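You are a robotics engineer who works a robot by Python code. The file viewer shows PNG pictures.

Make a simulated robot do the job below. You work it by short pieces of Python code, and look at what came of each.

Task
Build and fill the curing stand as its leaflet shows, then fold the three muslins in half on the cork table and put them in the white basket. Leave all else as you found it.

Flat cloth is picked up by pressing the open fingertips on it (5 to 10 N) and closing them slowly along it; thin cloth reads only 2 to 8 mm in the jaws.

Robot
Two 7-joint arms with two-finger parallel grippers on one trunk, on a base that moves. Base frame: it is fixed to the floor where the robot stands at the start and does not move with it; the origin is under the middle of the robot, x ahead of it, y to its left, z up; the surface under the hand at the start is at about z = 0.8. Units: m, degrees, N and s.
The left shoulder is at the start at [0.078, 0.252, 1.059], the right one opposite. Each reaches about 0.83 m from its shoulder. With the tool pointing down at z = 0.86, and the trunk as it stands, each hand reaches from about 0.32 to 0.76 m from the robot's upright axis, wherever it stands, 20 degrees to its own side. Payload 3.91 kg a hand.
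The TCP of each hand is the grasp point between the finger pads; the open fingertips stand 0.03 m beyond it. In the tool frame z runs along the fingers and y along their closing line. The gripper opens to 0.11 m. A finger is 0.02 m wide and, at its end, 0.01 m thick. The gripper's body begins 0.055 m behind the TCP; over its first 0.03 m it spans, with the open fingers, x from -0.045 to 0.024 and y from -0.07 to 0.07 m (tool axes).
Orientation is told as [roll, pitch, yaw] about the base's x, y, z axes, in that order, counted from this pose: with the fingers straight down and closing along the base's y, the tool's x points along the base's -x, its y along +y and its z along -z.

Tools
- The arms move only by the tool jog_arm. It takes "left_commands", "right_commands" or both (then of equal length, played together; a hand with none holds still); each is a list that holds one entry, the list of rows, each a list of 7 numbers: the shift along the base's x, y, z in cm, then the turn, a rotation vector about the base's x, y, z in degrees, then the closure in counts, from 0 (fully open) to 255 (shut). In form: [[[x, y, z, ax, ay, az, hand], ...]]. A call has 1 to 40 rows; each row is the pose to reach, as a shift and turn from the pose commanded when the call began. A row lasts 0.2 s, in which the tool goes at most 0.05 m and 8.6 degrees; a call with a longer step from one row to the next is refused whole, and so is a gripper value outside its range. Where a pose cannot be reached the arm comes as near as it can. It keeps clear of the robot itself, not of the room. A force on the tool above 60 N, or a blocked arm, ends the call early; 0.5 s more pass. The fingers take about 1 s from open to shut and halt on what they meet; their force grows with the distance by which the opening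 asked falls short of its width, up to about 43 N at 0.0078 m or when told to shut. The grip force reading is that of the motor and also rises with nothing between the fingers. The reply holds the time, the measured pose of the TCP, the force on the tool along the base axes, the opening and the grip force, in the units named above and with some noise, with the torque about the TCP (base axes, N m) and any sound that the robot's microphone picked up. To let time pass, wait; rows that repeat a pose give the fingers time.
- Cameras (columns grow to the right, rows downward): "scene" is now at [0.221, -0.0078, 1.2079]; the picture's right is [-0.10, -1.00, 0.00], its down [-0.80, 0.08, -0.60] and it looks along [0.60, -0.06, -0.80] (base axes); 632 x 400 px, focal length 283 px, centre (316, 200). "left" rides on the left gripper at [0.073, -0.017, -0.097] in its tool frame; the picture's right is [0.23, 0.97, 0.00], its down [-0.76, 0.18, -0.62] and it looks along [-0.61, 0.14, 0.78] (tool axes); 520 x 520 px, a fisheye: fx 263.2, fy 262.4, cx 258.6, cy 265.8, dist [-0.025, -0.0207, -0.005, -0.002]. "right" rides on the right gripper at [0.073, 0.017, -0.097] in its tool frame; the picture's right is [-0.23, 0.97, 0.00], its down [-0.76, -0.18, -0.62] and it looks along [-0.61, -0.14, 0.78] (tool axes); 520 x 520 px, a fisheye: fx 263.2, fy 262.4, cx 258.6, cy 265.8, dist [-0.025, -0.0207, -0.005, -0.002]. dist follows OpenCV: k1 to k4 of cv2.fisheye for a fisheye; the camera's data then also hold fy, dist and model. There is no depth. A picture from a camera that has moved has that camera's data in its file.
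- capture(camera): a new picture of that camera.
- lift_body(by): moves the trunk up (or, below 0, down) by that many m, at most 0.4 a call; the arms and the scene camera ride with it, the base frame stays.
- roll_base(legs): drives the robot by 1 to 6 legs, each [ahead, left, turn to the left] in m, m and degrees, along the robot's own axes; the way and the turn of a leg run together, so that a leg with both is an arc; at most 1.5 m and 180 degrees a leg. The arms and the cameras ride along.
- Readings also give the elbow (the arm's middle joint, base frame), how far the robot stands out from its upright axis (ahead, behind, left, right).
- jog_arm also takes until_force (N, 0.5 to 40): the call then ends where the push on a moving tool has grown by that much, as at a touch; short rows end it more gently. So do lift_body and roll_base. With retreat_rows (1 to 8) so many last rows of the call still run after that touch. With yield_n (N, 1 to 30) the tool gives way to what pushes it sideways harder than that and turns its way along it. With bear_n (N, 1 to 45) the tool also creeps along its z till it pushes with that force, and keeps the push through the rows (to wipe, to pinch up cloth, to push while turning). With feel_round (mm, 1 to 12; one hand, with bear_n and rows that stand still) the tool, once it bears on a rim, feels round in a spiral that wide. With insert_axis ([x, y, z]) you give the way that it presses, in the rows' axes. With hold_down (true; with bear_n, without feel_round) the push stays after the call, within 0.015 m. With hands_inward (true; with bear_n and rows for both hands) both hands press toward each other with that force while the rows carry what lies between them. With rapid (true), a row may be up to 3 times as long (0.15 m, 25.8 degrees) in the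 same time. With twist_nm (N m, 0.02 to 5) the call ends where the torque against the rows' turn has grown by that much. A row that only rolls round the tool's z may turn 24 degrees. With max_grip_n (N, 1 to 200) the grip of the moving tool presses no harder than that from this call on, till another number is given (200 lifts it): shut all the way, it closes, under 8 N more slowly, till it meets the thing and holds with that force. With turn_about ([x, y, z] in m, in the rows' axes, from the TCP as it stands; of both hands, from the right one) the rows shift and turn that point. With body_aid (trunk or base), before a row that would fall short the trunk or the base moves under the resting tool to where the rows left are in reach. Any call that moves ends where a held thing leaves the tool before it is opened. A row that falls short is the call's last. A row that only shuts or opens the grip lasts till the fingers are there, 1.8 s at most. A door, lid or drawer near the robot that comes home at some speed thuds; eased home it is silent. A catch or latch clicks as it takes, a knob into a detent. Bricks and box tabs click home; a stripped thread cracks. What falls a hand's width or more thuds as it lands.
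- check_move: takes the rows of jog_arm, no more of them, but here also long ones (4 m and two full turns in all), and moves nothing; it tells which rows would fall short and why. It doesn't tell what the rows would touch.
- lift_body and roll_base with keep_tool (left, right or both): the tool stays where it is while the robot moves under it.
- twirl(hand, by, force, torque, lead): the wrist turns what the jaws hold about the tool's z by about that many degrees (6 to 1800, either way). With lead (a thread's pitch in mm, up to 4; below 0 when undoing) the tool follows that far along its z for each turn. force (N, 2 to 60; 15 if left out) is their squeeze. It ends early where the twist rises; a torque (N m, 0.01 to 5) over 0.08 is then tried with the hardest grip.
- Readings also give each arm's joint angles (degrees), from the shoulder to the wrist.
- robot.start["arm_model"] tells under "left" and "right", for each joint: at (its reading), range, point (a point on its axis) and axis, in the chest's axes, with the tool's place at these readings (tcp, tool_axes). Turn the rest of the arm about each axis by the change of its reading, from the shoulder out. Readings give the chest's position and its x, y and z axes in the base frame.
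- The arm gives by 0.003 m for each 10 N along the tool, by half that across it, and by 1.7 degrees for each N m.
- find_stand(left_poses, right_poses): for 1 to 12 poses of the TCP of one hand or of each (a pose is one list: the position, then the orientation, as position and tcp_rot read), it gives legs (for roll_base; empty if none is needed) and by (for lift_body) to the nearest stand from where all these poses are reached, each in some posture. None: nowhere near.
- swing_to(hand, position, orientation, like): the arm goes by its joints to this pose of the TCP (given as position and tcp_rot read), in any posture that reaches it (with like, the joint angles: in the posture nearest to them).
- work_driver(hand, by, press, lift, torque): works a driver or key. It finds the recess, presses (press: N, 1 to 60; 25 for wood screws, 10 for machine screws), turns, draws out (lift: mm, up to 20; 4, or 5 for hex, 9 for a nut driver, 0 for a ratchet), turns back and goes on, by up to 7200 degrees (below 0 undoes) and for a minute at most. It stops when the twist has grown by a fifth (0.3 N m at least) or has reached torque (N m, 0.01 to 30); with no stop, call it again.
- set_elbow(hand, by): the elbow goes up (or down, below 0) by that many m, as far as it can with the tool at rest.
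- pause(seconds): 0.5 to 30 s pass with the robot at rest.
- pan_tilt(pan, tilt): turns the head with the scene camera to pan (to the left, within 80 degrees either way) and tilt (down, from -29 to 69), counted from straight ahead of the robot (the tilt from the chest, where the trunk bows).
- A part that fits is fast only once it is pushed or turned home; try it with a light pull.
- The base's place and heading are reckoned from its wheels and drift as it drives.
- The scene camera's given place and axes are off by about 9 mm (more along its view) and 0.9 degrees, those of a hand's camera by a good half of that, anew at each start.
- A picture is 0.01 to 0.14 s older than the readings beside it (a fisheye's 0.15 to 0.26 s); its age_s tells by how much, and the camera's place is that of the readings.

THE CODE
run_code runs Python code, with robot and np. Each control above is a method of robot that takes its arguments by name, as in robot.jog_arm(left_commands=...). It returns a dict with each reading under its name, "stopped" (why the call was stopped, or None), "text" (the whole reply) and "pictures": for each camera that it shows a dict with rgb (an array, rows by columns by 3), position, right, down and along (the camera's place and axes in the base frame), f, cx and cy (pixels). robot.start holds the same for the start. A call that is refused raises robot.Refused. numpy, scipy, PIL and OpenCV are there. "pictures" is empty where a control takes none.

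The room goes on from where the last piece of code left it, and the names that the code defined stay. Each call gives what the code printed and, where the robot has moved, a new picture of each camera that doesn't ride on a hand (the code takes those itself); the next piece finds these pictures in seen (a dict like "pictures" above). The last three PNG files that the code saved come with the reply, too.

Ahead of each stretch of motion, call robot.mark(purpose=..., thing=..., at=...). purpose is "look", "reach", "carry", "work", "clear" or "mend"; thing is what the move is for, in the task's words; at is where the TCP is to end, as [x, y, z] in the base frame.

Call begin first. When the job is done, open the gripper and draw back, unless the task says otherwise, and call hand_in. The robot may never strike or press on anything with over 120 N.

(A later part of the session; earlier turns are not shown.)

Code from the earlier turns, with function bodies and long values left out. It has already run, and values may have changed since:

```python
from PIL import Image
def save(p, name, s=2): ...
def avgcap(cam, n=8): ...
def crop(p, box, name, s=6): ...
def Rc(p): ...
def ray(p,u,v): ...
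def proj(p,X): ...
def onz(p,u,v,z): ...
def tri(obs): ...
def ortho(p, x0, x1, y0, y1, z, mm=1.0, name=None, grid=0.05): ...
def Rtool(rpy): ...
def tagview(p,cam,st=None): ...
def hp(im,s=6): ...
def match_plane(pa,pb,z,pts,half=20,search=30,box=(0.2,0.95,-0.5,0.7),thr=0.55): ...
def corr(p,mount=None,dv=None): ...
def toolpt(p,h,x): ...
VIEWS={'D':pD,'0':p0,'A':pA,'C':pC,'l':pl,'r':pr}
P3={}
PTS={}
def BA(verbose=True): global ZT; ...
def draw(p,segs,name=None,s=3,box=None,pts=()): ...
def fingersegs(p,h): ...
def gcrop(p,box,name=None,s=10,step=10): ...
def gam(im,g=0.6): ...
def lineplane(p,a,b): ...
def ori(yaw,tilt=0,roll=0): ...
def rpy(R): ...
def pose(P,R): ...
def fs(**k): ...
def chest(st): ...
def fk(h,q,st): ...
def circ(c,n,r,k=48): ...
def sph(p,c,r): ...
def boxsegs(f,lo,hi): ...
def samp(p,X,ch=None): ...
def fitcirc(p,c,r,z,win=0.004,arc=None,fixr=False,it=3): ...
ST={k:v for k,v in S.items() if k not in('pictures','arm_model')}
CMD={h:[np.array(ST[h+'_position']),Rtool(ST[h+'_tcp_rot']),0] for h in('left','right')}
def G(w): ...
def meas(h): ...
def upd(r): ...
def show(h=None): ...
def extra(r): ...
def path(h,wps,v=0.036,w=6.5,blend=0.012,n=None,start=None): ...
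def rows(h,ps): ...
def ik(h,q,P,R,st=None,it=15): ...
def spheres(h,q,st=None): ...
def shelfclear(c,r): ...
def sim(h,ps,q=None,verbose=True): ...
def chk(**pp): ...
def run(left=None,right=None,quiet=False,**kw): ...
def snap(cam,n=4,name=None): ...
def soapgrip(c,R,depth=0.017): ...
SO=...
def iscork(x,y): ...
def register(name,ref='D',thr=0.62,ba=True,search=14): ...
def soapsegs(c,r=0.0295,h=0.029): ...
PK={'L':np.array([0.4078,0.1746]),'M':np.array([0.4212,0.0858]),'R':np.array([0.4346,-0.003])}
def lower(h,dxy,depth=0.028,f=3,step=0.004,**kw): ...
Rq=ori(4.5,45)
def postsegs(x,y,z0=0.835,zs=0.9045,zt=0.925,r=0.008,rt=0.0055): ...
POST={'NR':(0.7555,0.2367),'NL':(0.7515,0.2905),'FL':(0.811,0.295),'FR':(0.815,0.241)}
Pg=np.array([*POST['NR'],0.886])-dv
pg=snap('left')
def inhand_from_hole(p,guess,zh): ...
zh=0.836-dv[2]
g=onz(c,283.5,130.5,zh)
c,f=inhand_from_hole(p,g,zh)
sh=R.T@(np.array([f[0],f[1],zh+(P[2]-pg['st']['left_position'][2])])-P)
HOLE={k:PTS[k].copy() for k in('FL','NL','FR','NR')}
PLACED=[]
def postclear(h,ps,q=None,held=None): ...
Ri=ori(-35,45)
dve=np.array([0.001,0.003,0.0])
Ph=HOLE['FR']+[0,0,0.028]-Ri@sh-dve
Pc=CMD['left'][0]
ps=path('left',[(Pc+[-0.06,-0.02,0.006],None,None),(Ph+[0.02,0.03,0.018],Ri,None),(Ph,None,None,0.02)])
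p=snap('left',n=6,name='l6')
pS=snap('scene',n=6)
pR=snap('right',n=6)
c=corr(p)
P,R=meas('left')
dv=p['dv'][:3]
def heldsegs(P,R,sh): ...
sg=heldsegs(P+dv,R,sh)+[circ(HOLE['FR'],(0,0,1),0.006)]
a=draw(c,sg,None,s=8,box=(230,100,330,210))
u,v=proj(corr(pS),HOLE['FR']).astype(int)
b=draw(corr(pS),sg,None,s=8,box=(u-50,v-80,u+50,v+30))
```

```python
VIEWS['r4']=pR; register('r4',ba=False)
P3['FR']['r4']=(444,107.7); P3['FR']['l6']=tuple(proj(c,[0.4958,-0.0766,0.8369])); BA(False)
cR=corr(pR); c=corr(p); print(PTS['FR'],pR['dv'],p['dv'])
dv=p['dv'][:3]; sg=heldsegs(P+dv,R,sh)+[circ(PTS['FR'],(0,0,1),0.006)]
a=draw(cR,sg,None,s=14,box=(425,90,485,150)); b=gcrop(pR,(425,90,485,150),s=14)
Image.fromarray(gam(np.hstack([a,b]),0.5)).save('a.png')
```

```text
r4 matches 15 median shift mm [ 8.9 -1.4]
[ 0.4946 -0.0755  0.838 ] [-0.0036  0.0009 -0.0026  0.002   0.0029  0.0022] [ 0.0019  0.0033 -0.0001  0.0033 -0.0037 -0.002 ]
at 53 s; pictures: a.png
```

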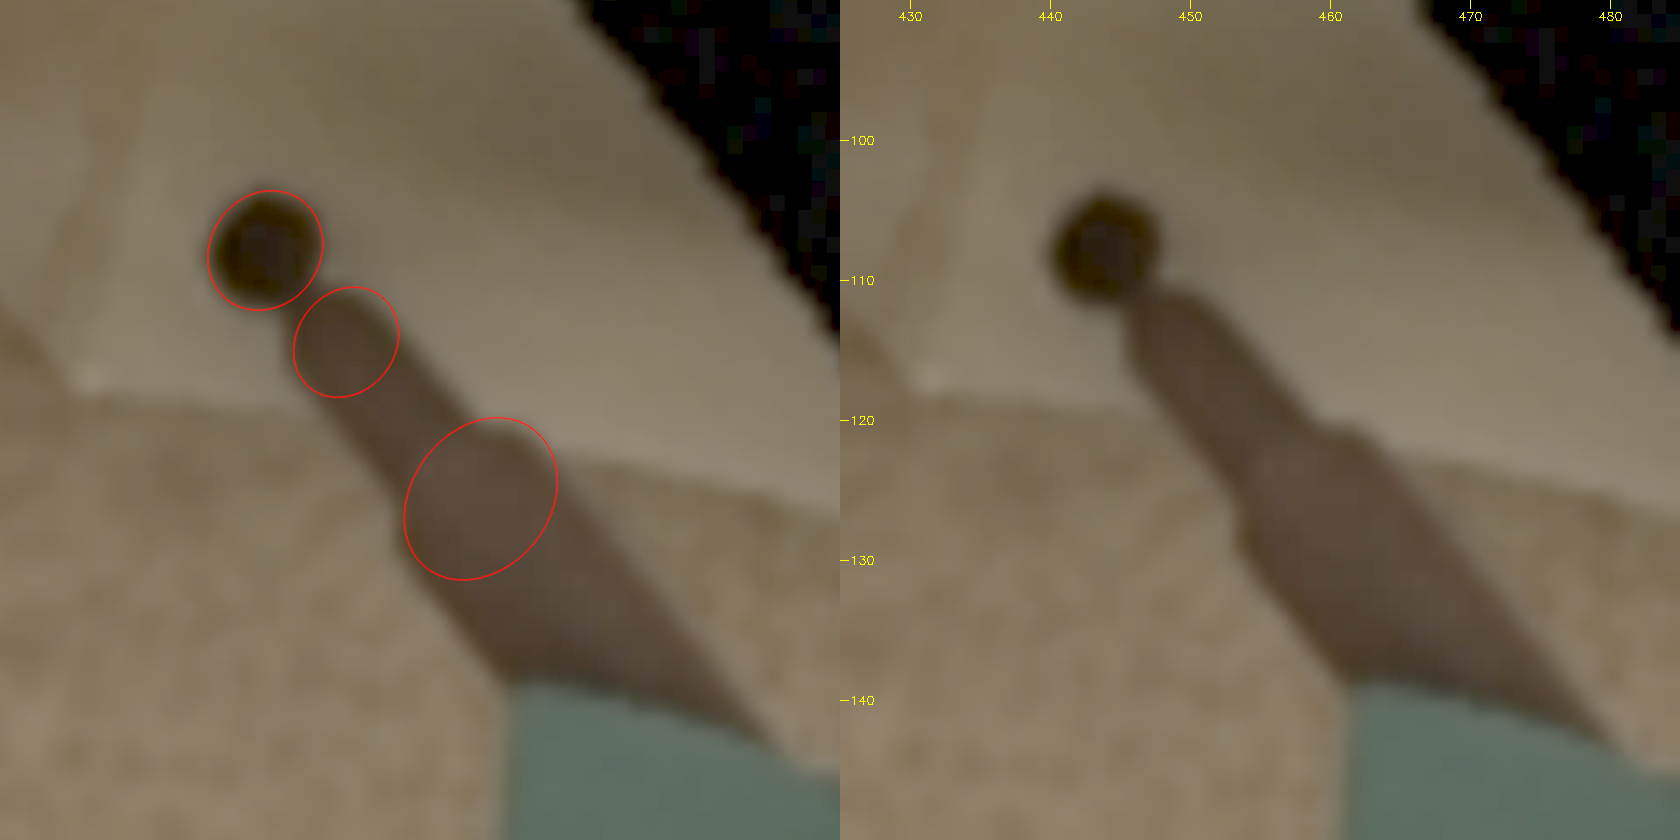

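```python
F0=np.array(ST['left_ft_force'])
robot.mark(purpose='work',thing='first post into the far right hole',at=list(map(float,CMD['left'][0]-[0,0,0.028])))
r=lower('left',(-0.0013,-0.001),depth=0.032,f=8,step=0.004)
P,R=meas('left'); print('shoulder',P+dv+R@sh,'dF',np.array(ST['left_ft_force'])-F0)
p=snap('left'); pR=snap('right')
Image.fromarray(gam(np.hstack([gcrop(p,(230,110,330,220),s=8),gcrop(pR,(415,80,515,190),s=8)]),0.5)).save('a.png')
```

```text
>> left joints allow a turn about the tool's z of : [160.0, -160.0]
  >> stopped in row 8 (left hand) : the force on the tool changed by as much as was asked; the commanded pose now lies on the row's line, as far along as the tool got
left P [ 0.49   -0.0762  0.8897] rpy [0.3, -44.8, -35.3] F [2.7, 3.4, 2.4] M [0.12, 0.33, -0.18] w 0.0166 gf 42.9 
   q [123.2, 14.3, -97.5, 114.8, 43.9, -68.0, 76.9] elbow [0.407, 0.305, 1.0631]
t 55.4 stopped stopped in row 8 (left hand): the force on the tool changed by as much as was asked; the commanded pose now lies on the row's line, as far along as the tool got chest [0.0599, 0.0002, 1.0724] base [-0.0023, 0.0018, -0.1]
shoulder [ 0.4948 -0.0749  0.8399] dF [0.1 2.5 1.5]
at 55 s; pictures: scene, a.png
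```

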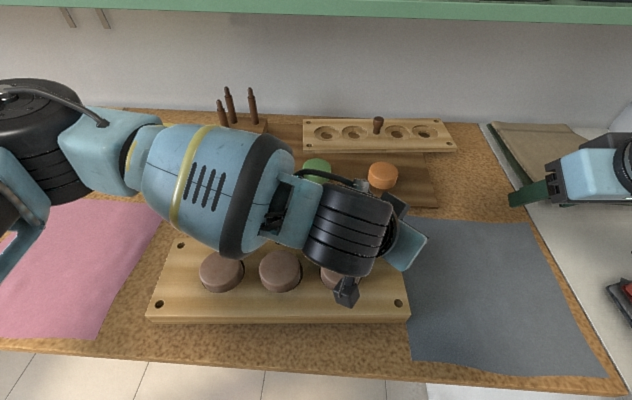

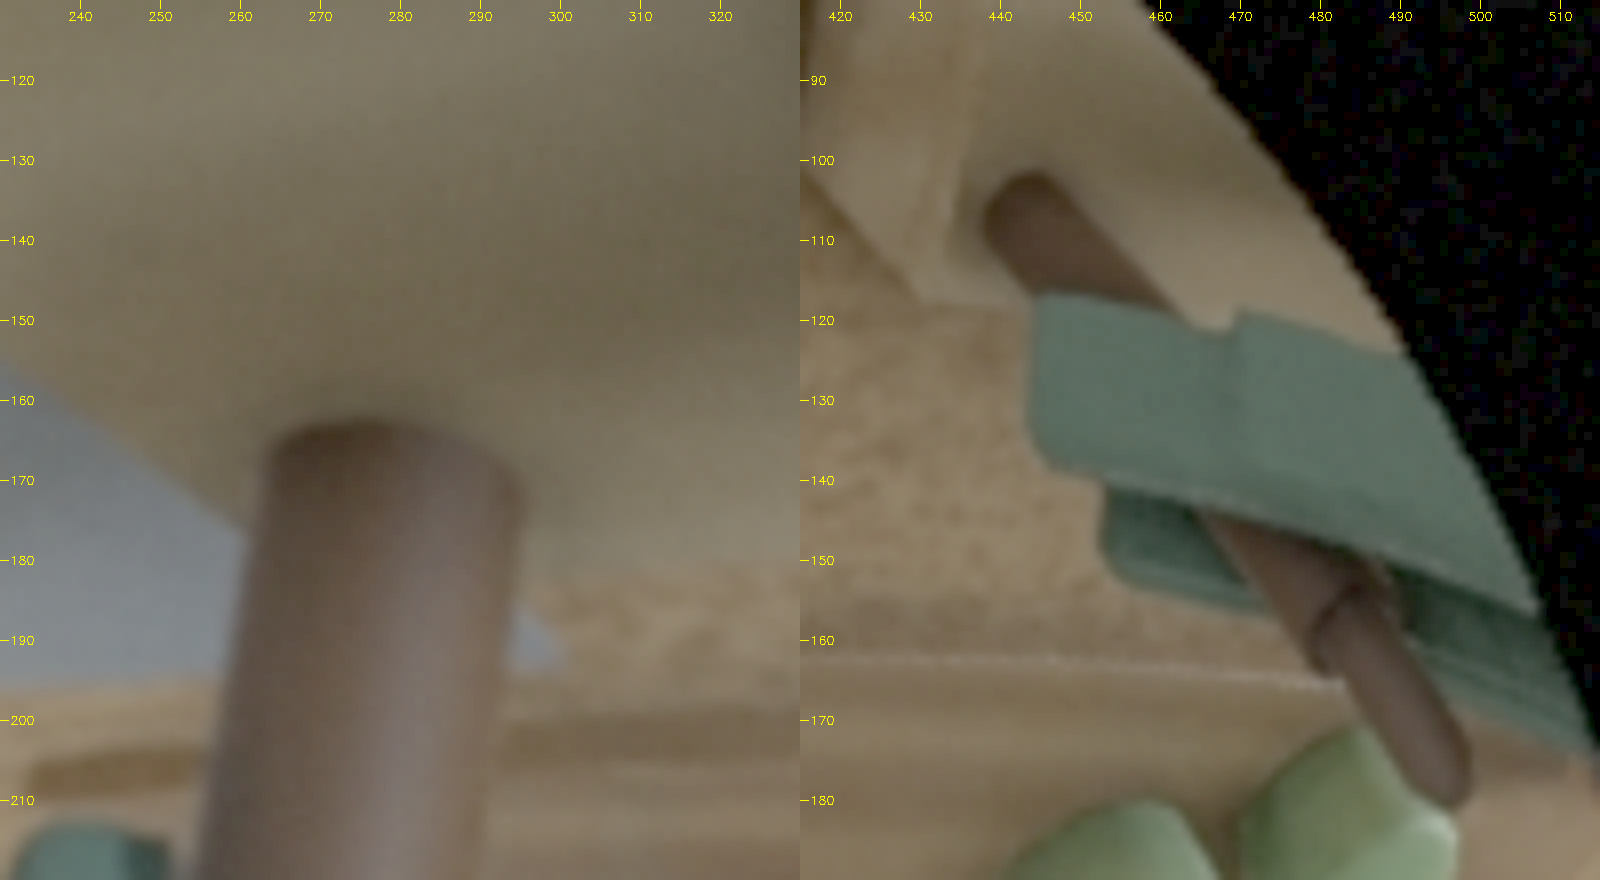

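```python
r=lower('left',(0.0,0.0005),depth=0.010,f=20,step=0.002)
P,R=meas('left'); print('shoulder',P+dv+R@sh,'dF',np.array(ST['left_ft_force'])-F0); print(r['text'][-400:])
p=snap('left'); pR=snap('right')
Image.fromarray(gam(np.hstack([gcrop(p,(230,110,330,220),s=8),gcrop(pR,(415,80,515,190),s=8)]),0.5)).save('a.png')
```

```text
>> left joints allow a turn about the tool's z of : [160.0, -160.0]
left P [ 0.4896 -0.0756  0.8896] rpy [0.3, -45.7, -35.3] F [4.6, 3.3, 21.5] M [-0.01, 0.28, -0.2] w 0.0166 gf 42.7 
   q [122.6, 14.6, -97.5, 115.3, 42.4, -68.1, 77.4] elbow [0.407, 0.3071, 1.06]
t 56.7 stopped None chest [0.0591, 0.0005, 1.0723] base [-0.0023, 0.0018, -0.1]
shoulder [ 0.4951 -0.0748  0.8398] dF [ 2.   2.4 20.6]
, 74.6, -127.0]
right_elbow: [0.247, -0.535, 1.111]
left joints allow a turn about the tool's z of: [160.0, -160.0]
trunk travel left (down, up): [-0.325, 0.19]
robot x, y, heading: [-0.0023, 0.0018, -0.1]
stands out: [0.55, 0.31, 0.37, 0.6]
chest position: [0.0591, 0.0005, 1.0723]
chest axes: [[0.846, -0.0002, -0.5332], [-0.0001, 1.0, -0.0004], [0.5332, 0.0004, 0.846]]
head pan, tilt: [7.9, 47.9]
at 57 s; pictures: scene, a.png
```

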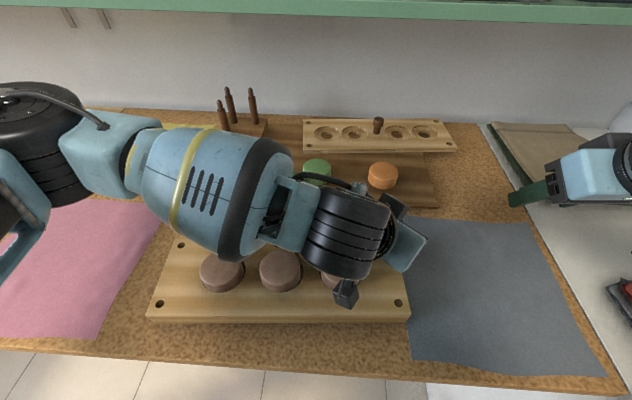

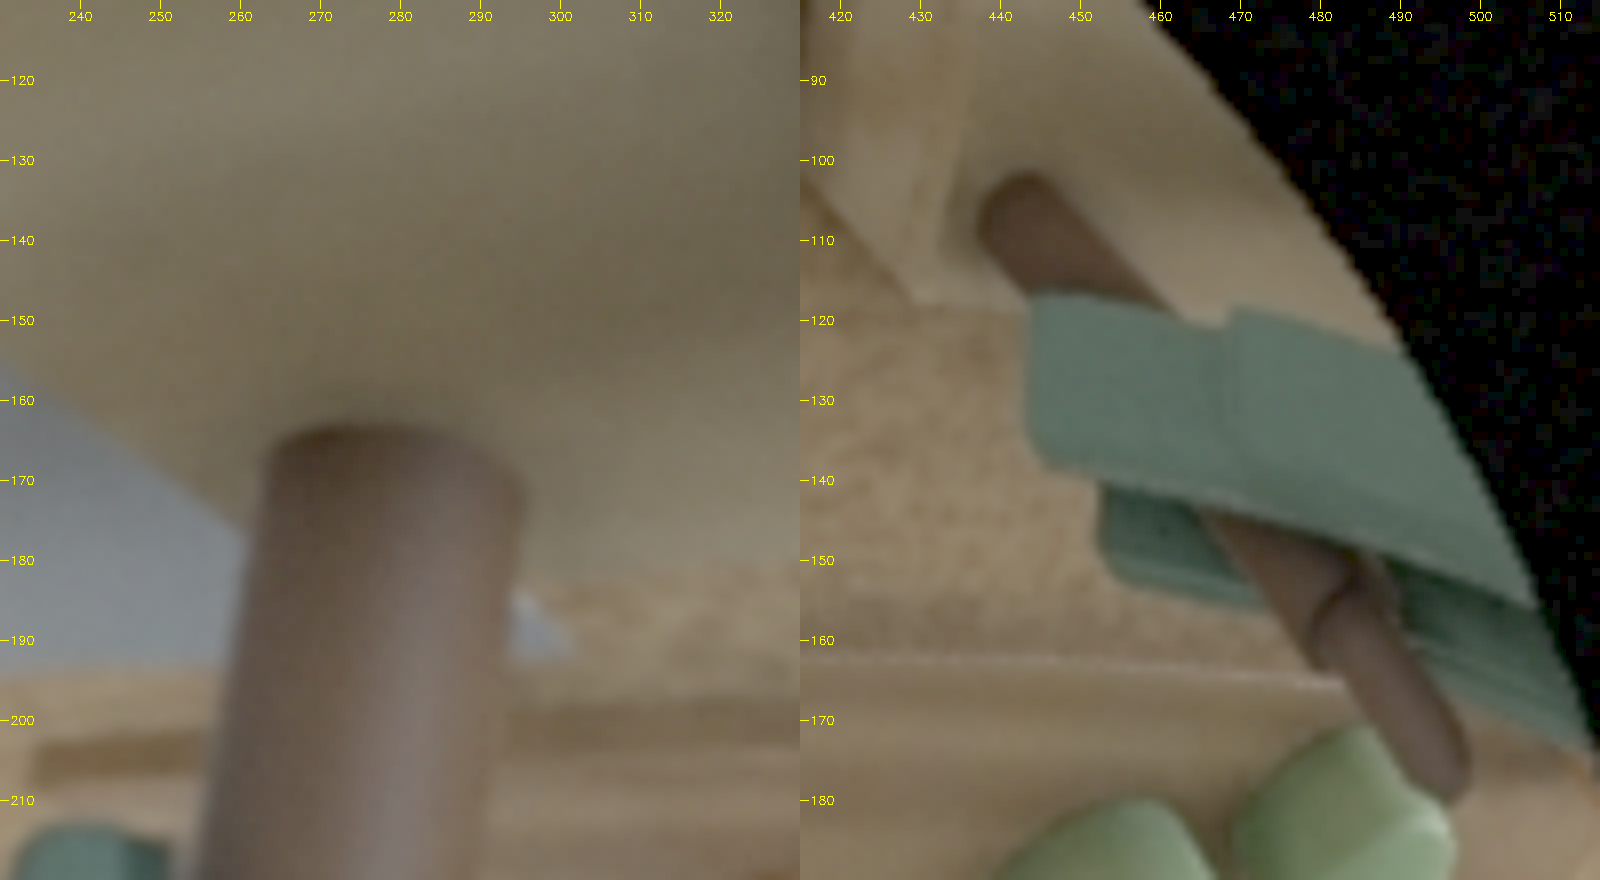

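```python
P,R=meas('left'); print(CMD['left'][0],P)
# the commanded pose is still 10 mm below the measured one
Pcmd=np.array([0.49,-0.0757,0.8797]); CMD['left']=[Pcmd,Ri,255]
tgt=np.array([0.49,-0.0757,0.8925])
r=run(left=[(Pcmd+(tgt-Pcmd)*s,Ri,255) for s in(0.4,0.75,1,1,1)])
print('dF',np.array(ST['left_ft_force'])-F0)
pR=snap('right'); Image.fromarray(gam(gcrop(pR,(415,80,515,190),s=8),0.5)).save('a.png')
```

```text
[ 0.4896 -0.0756  0.8896] [ 0.4896 -0.0756  0.8896]
  >> left_mean force : [4.94, 1.45, 0.02]
  >> right_mean force : [0.01, 0.08, 0.2]
  >> left joints allow a turn about the tool's z of : [160.0, -160.0]
left P [ 0.49   -0.0759  0.8922] rpy [0.3, -45.0, -35.3] F [4.7, 1.3, 0.0] M [0.02, 0.2, -0.19] w 0.0166 gf 43.0 
   q [123.0, 14.5, -96.9, 115.1, 43.9, -68.4, 76.7] elbow [0.407, 0.3059, 1.0621]
t 57.8 stopped None chest [0.0605, -0.0001, 1.0722] base [-0.0023, 0.0018, -0.1]
dF [ 2.1  0.4 -0.9]
at 58 s; pictures: scene, a.png
```

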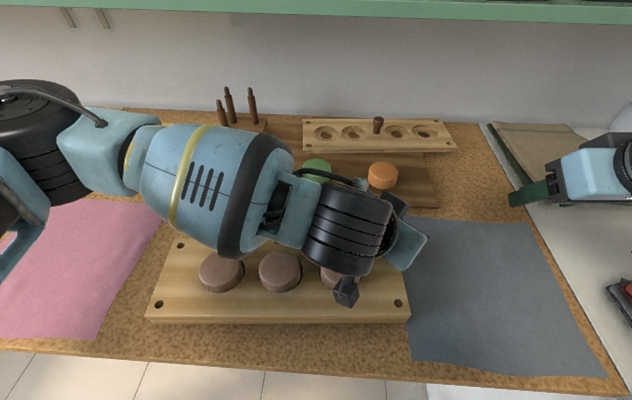

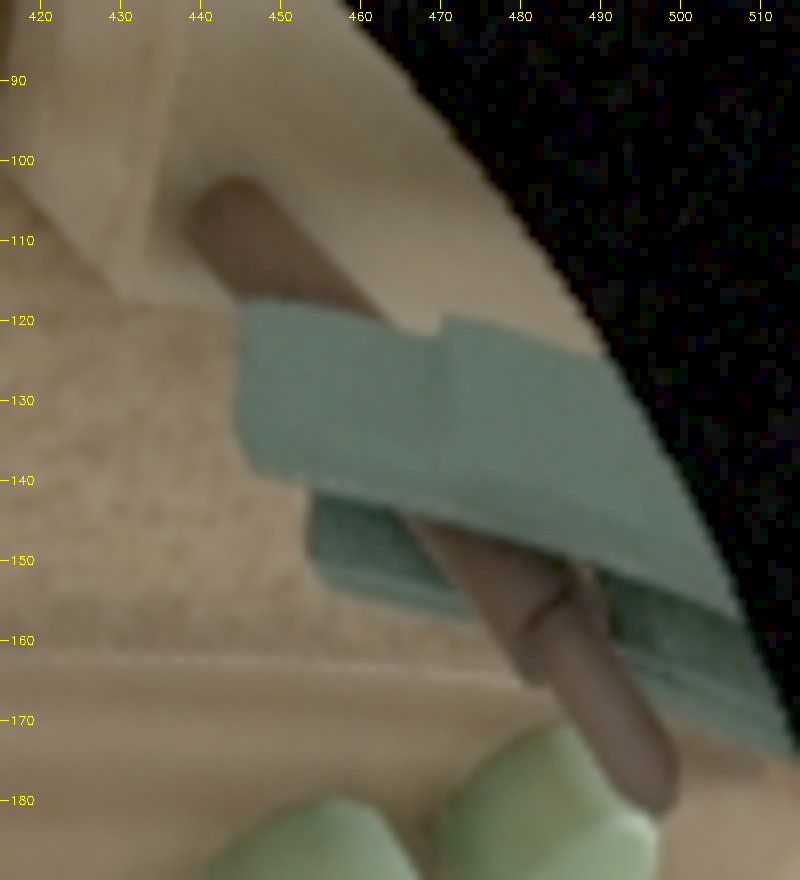

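```python
Pc=np.array([0.4902,-0.0756,0.8925])
r=run(left=[(Pc-[0,0,d],Ri,255) for d in(0.004,0.008,0.012,0.016,0.020,0.020)])
print('dF',np.array(ST['left_ft_force'])-F0); CMD['left']=[Pc-[0,0,0.020],Ri,255]
pR1=snap('right')
r=run(left=[(Pc-[0,0,d],Ri,255) for d in(0.012,0.005,0,0,0)])
print('dF',np.array(ST['left_ft_force'])-F0)
pR=snap('right'); sg=[circ(PTS['FR'],(0,0,1),0.008)]
for q in(pR1,pR): q['dv']=VIEWS['r4']['dv']
Image.fromarray(gam(np.hstack([draw(corr(q),sg,None,s=10,box=(415,85,505,190)) for q in(pR1,pR)]),0.5)).save('a.png')
```

```text
>> left joints allow a turn about the tool's z of : [160.0, -160.0]
left P [ 0.4894 -0.0754  0.8896] rpy [0.1, -46.1, -35.3] F [3.7, 4.9, 34.0] M [0.06, 0.34, -0.18] w 0.0166 gf 42.9 
   q [122.6, 14.7, -97.7, 115.3, 41.8, -67.7, 77.7] elbow [0.4059, 0.3081, 1.0601]
t 59.1 stopped None chest [0.0582, 0.0004, 1.0727] base [-0.0023, 0.0018, -0.1]
dF [ 1.1  4.  33.1]
  >> left_mean force : [4.91, 1.02, -0.21]
  >> right_mean force : [0.07, 0.07, 0.07]
  >> left joints allow a turn about the tool's z of : [160.0, -160.0]
left P [ 0.4901 -0.076   0.8925] rpy [0.2, -45.0, -35.3] F [4.8, 1.2, -0.1] M [-0.01, 0.17, -0.19] w 0.0166 gf 43.2 
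   q [123.1, 14.5, -97.0, 115.1, 43.9, -68.4, 76.8] elbow [0.407, 0.307, 1.063]
t 60.2 stopped None chest [0.0604, -0.0001, 1.0725] base [-0.0023, 0.0018, -0.1]
dF [ 2.2  0.3 -1. ]
at 60 s; pictures: scene, a.png
```

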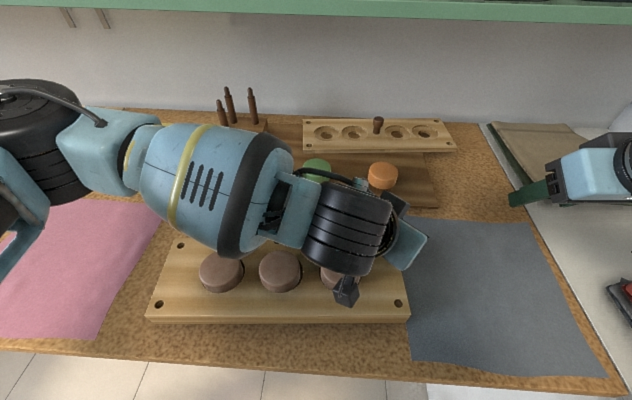

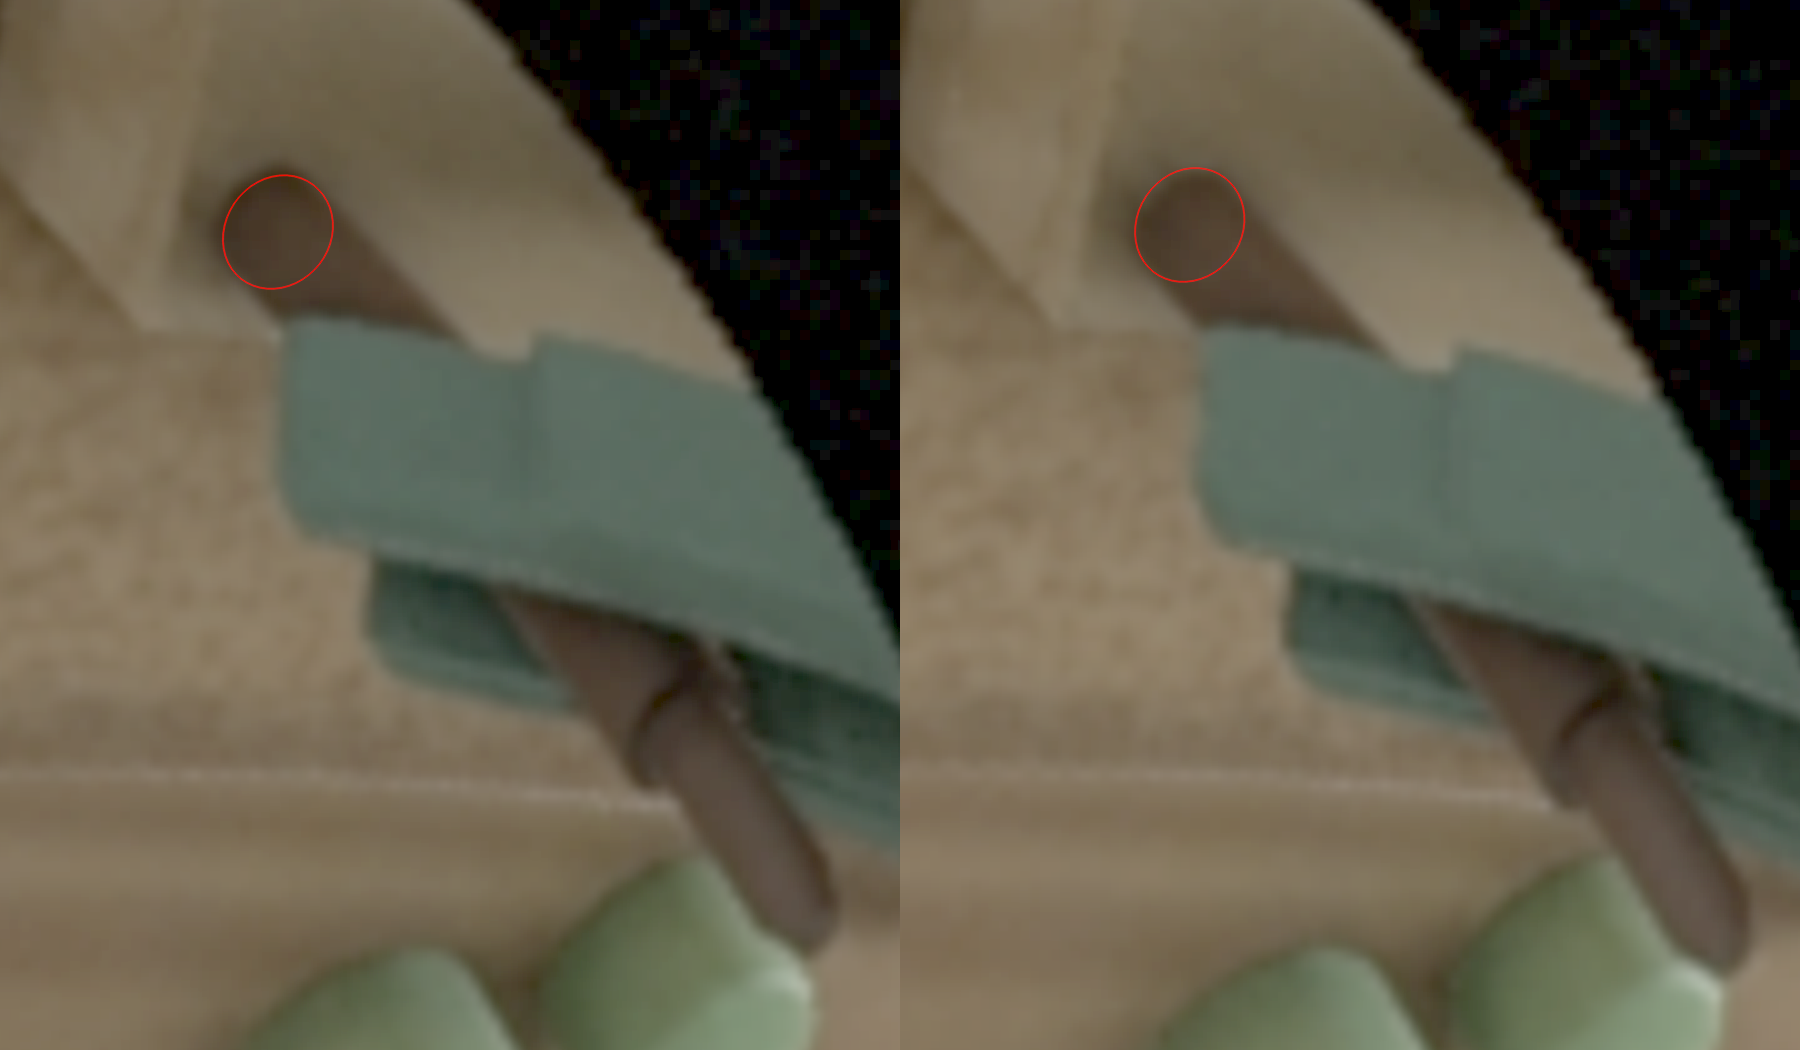

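```python
Pd=np.array([0.4906,-0.0757,0.8888])
run(left=[(Pd,Ri,255),(Pd,Ri,255),(Pd,Ri,G(.04))],quiet=True); PLACED.append('FR')
dv=VIEWS['l5']['dv'][:3].copy()
Pg=np.array([*POST['NL'],0.886])-dv; pre=Pg+[-0.045,-0.0035,0.016]
robot.mark(purpose='reach',thing='second post',at=list(map(float,Pg)))
ps=path('left',[(Pd-Ri[:,2]*0.065,None,G(.04),0.025),(pre+[-0.075,-0.02,0.025],Rq,None),(pre,None,None)])
sim('left',ps); postclear('left',ps); run(left=ps)
p=snap('left',n=6); c=corr(p,dv=VIEWS['l5']['dv'])
draw(c,sum([postsegs(*POST[k],z0=0.836) for k in('NL','FL','FR')],[])+[circ((*POST['NR'],0.836),(0,0,1),0.006)],'a.png',s=5,box=(140,110,385,330))
```

```text
>> left_mean force : [2.88, 0.97, 1.6]
  >> right_mean force : [0.03, 0.09, 0.05]
  >> left joints allow a turn about the tool's z of : [160.0, -160.0]
left sim rows 17 shelf clearance (np.float64(0.063), 'wrist', 16) err 0.0001 q [124.  45. -97.  90.  52. -58.  62.] elbow [0.3318 0.4682 1.0654]
  object clearance (np.float64(0.026), 'body', 'FR', 0)
  >> left joints allow a turn about the tool's z of : [250.0, -190.0]
left P [0.705  0.2869 0.9008] rpy [-0.1, -44.9, 4.2] F [2.2, 0.9, 0.0] M [-0.1, 0.19, -0.08] w 0.0396 gf 0.1 
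   q [124.3, 45.6, -97.3, 89.9, 52.7, -57.3, 62.0] elbow [0.3311, 0.469, 1.066]
t 64.8 stopped None chest [0.0604, 0.0, 1.0719] base [-0.0023, 0.0018, -0.1]
at 65 s; pictures: scene, a.png
```

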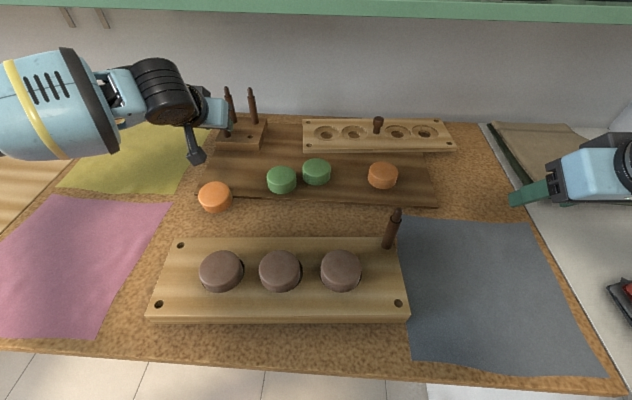

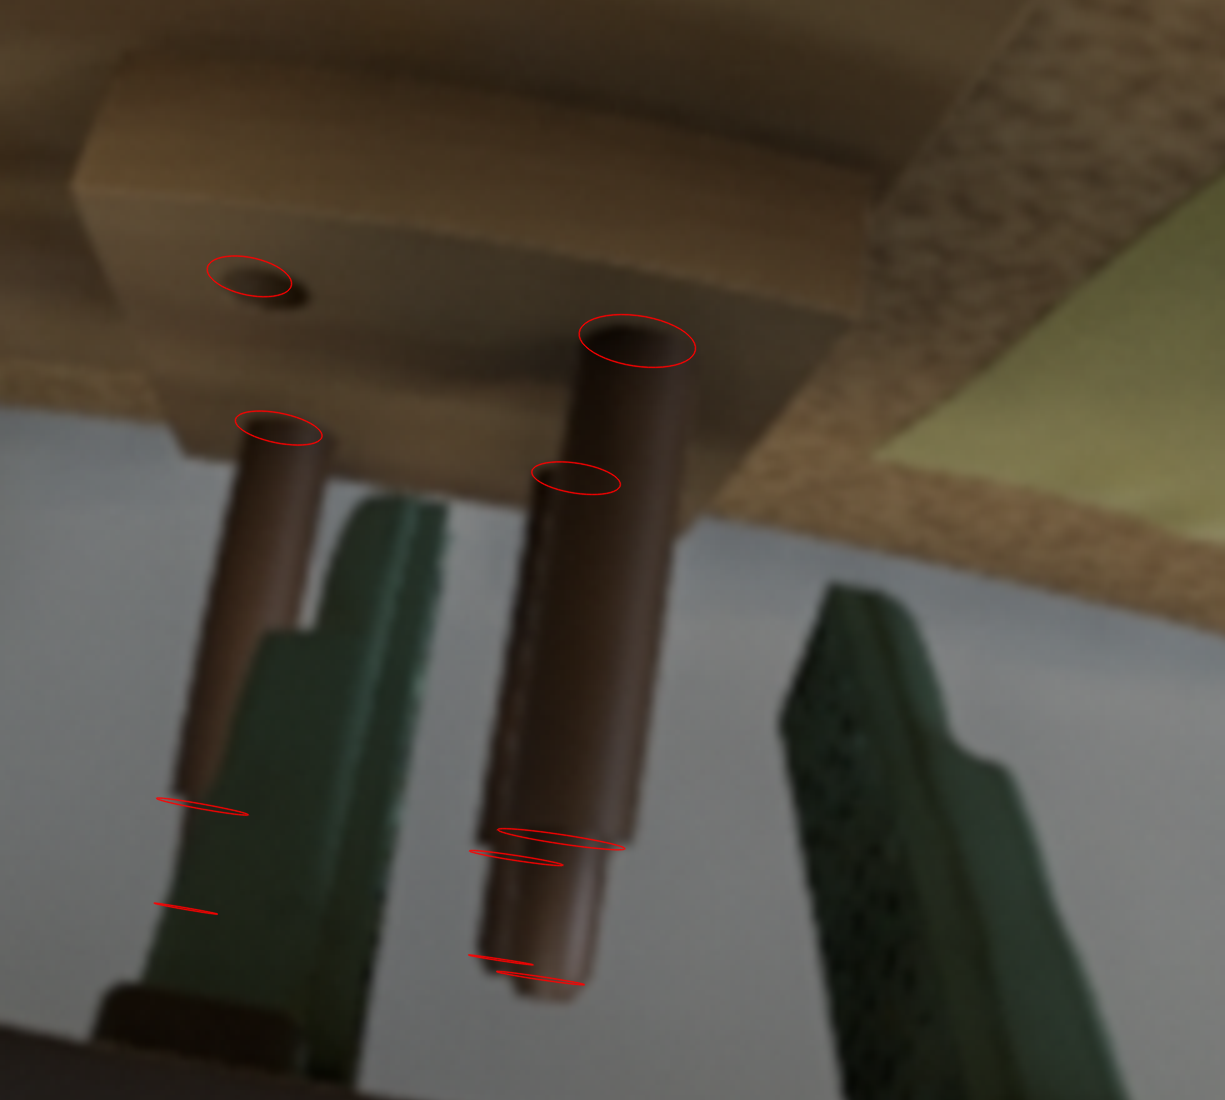

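```python
def takepost(Pg,Rg,label,lift=0.027):
    robot.mark(purpose='reach',thing=label,at=list(map(float,Pg)))
    ps=path('left',[(Pg,Rg,G(.04))],v=0.02); ps+=[(Pg,Rg,255)]
    run(left=ps,max_grip_n=200); P1=meas('left')[0]
    assert 0.011<ST['left_grip_width']<0.018
    robot.mark(purpose='carry',thing=label+' out of its holder',at=list(map(float,Pg+[0,0,lift])))
    r=run(left=[(Pg+[0,0,d],Rg,255) for d in(0.005,0.012,0.02,lift)],until_force=8,quiet=True); assert not r['stopped']
    p=snap('left'); P,R=meas('left'); zh=0.836-0.0012; c=corr(p,dv=np.zeros(6))
    f,res=fitcirc(c,Pg+[0.003,0,0],0.006,zh,win=0.004); print('holder hole',f,res)
    sh=R.T@(np.array([f[0],f[1],zh+(P[2]-P1[2])])-P); print('offset',R@sh)
    return p,sh,draw(c,[circ((f[0],f[1],zh),(0,0,1),0.006)]+heldsegs(P,R,sh),None,s=8,box=(230,100,330,210))
Pg=np.array([0.7532,0.2912,0.886])-dv
p,sh,ima=takepost(Pg,Rq,'second post')
Ri=ori(-45,45); dve=np.array([0.002,0.0005,0.0005]); HOLE={k:PTS[k].copy() for k in('FL','NL','FR','NR')}
Ph=HOLE['FL']+[0,0,0.028]-Ri@sh-dve
robot.mark(purpose='carry',thing='second post to the far left hole',at=list(map(float,Ph-[0,0,0.028])))
Pc=CMD['left'][0]
ps=path('left',[(Pc+[-0.06,-0.002,0.008],None,None),(Ph+[0.03,0.003,0.016],Ri,None),(Ph,None,None,0.02)])
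sim('left',ps); postclear('left',ps,held=sh); chk(left=ps)
Image.fromarray(gam(ima)).save('a.png')
```

```text
>> left joints allow a turn about the tool's z of : [240.0, -190.0]
left P [0.7519 0.2907 0.8845] rpy [-0.3, -44.9, 4.3] F [2.0, 0.9, -0.1] M [-0.1, 0.17, -0.08] w 0.0166 gf 43.3 
   q [121.4, 39.0, -96.0, 75.3, 55.7, -52.0, 54.8] elbow [0.355, 0.4378, 1.0541]
t 66.6 stopped None chest [0.0603, 0.0, 1.0719] base [-0.0022, 0.0018, -0.1]
  >> left joints allow a turn about the tool's z of : [240.0, -190.0]
holder hole [0.7542 0.2921 0.005 ] 0.46825639550076564
offset [ 0.0021  0.0015 -0.0497]
left sim rows 13 shelf clearance (np.float64(0.035), 'wrist', 0) err 0.0 q [128.  85. -99. 138.  80. -43.  11.] elbow [0.1352 0.5812 1.0633]
  object clearance (np.float64(0.017), 'held', 'oL', 5)
check: every row is in reach
at 68 s; pictures: scene, a.png
```

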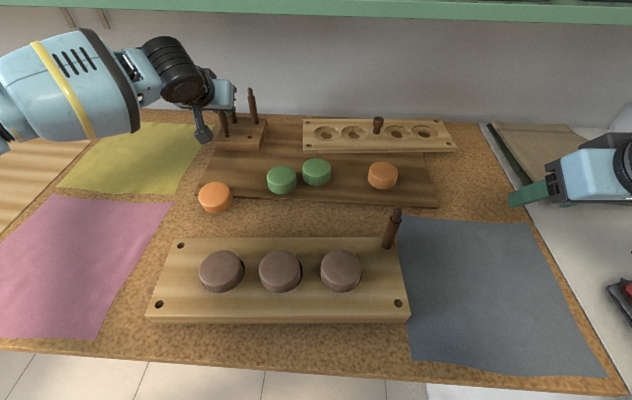

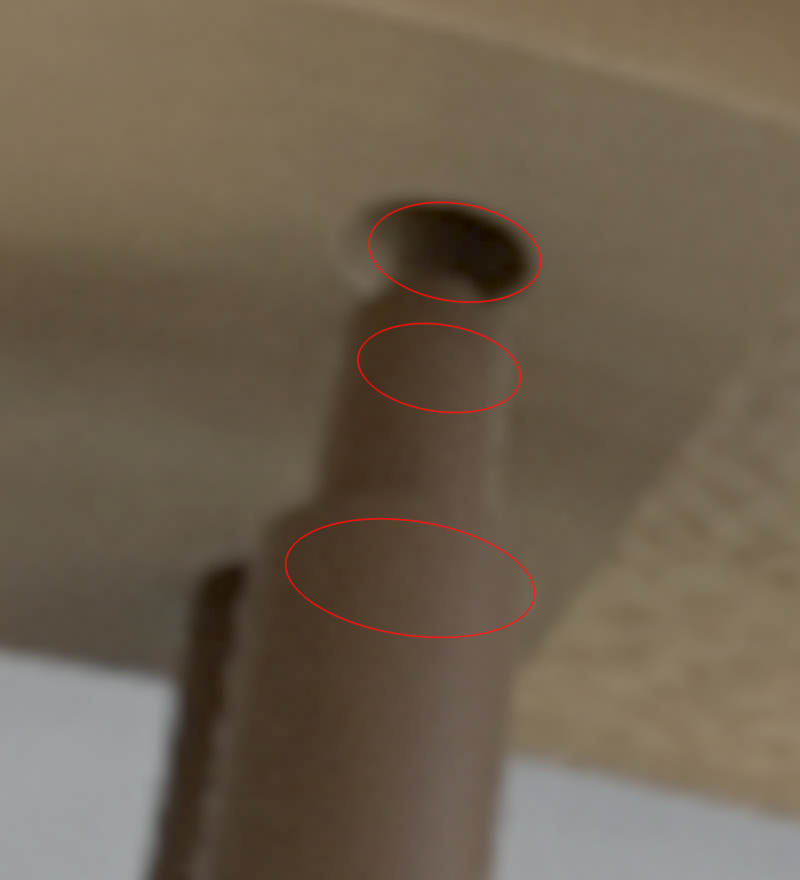

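```python
sh=ori(0,45).T@np.array([0.0032,0.0003,-0.0497])
def hover(k,Ri,sh,dve,name,via,ref='D'):
    Ph=HOLE[k]+[0,0,0.028]-Ri@sh-dve
    ps=path('left',via(Ph)+[(Ph,Ri,None,0.02)])
    sim('left',ps); postclear('left',ps,held=sh); run(left=ps)
    return look_post(k,name,sh,ref)
def look_post(k,name,sh,ref='D'):
    p=snap('left',n=6,name=name); pS=snap('scene',n=6); register(name,ref=ref,ba=False); BA(False); print('dv',p['dv'][:3]*1000,np.degrees(p['dv'][3:]))
    c=corr(p); P,R=meas('left'); dv=p['dv'][:3]
    print('shoulder',P+dv+R@sh,'hole',PTS[k])
    sg=heldsegs(P+dv,R,sh)+[circ(PTS[k],(0,0,1),0.006)]
    u,v=proj(c,PTS[k]).astype(int)
    a=draw(c,sg,None,s=10,box=(u-40,v-20,u+40,v+60)); a2=gcrop(p,(u-40,v-20,u+40,v+60),s=10); u,v=proj(corr(pS),PTS[k]).astype(int)
    b=draw(corr(pS),sg,None,s=16,box=(u-25,v-35,u+25,v+15)); b2=gcrop(pS,(u-25,v-35,u+25,v+15),s=16)
    Image.fromarray(gam(np.vstack([np.hstack([a,b]),np.hstack([a2,b2])]),0.55)).save('a.png'); return p,pS
Pc=CMD['left'][0].copy()
p,pS=hover('FL',Ri,sh,dve,'l7',lambda Ph:[(Pc+[-0.06,-0.002,0.008],None,None),(Ph+[0.03,0.003,0.016],Ri,None)])
```

```text
left sim rows 13 shelf clearance (np.float64(0.035), 'wrist', 0) err 0.0 q [128.  85. -99. 138.  81. -43.  11.] elbow [0.1341 0.5814 1.0632]
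  object clearance (np.float64(0.017), 'held', 'oL', 5)
  >> left joints allow a turn about the tool's z of : [180.0, -160.0]
left P [0.4395 0.2611 0.9152] rpy [-0.2, -44.8, -45.1] F [2.6, 0.4, 1.5] M [0.06, 0.36, -0.21] w 0.0166 gf 43.3 
   q [127.2, 85.3, -97.1, 137.7, 81.4, -43.7, 10.4] elbow [0.134, 0.581, 1.061]
t 70.9 stopped None chest [0.0604, 0.0001, 1.0702] base [-0.0023, 0.0018, -0.1]
l7 matches 27 median shift mm [-0.9  1.1]
dv [ 0.7559 -0.1458  0.6712] [-0.0639  0.2356 -0.1089]
shoulder [0.4425 0.2589 0.8662] hole [0.4447 0.2602 0.8381]
at 71 s; pictures: scene, a.png
```

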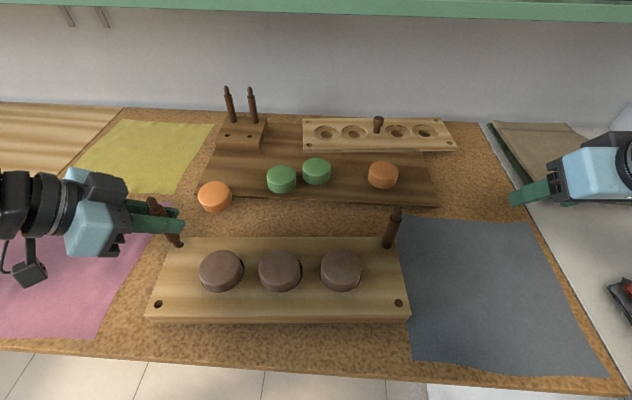

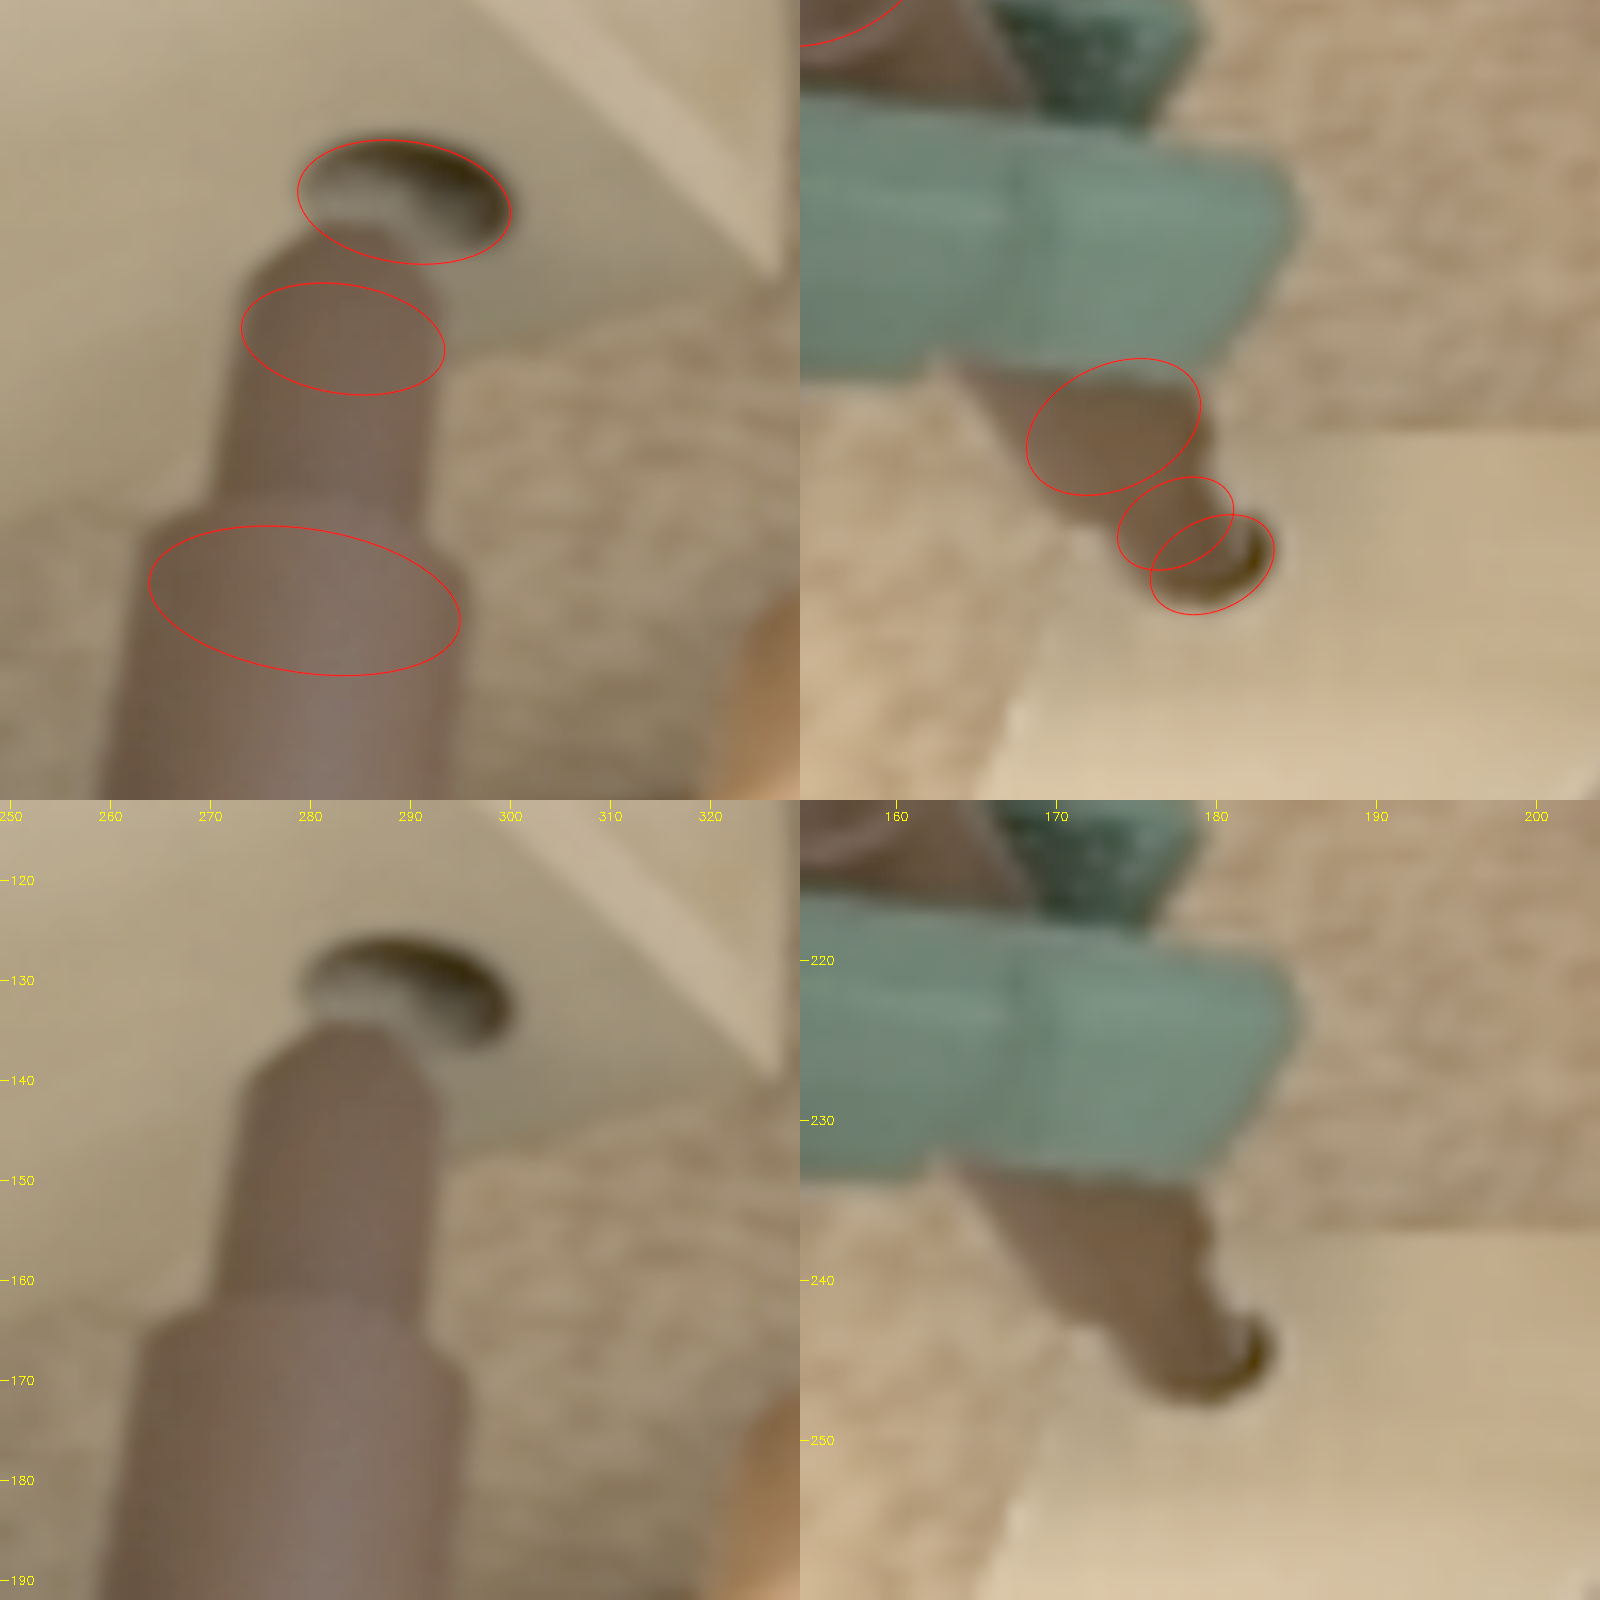

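```python
c=corr(p); cS=corr(pS)
Xs,rs=tri([(c,279.5,169.2),(cS,173.9,238.4)]); Xh,rh=tri([(c,289.7,131.8),(cS,179.7,245.0)]); print(Xs,rs,Xh,rh,Xh-Xs)
d=(Xh-Xs)[:2]; assert np.linalg.norm(d)<0.006
def insert(k,d,label):
    F0=np.array(ST['left_ft_force']); z0=meas('left')[0][2]
    robot.mark(purpose='work',thing=label,at=list(map(float,CMD['left'][0]+[d[0],d[1],-0.027])))
    r=lower('left',d,depth=0.036,f=10,step=0.004)
    print('sank',z0-meas('left')[0][2],'dF',np.array(ST['left_ft_force'])-F0)
insert('FL',d,'second post into the far left hole')
p2=snap('left'); Image.fromarray(gam(gcrop(p2,(230,110,330,220),s=6),0.55)).save('a.png')
```

```text
[0.4414 0.2589 0.8641] [0.7, 0.7] [0.4449 0.2604 0.8379] [0.3, 0.3] [ 0.0035  0.0016 -0.0262]
  >> left joints allow a turn about the tool's z of : [180.0, -160.0]
  >> stopped in row 9 (left hand) : the force on the tool changed by as much as was asked; the commanded pose now lies on the row's line, as far along as the tool got
left P [0.4432 0.2627 0.8896] rpy [-0.1, -45.0, -45.1] F [2.2, 0.9, 2.4] M [0.03, 0.34, -0.22] w 0.0166 gf 43.3 
   q [123.2, 84.8, -98.6, 136.6, 76.7, -40.0, 10.9] elbow [0.137, 0.581, 1.0561]
t 73.3 stopped stopped in row 9 (left hand): the force on the tool changed by as much as was asked; the commanded pose now lies on the row's line, as far along as the tool got chest [0.0603, -0.0, 1.0702] base [-0.0023, 0.0018, -0.1]
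sank 0.025600000000000067 dF [-0.4  0.5  0.9]
at 73 s; pictures: scene, a.png
```

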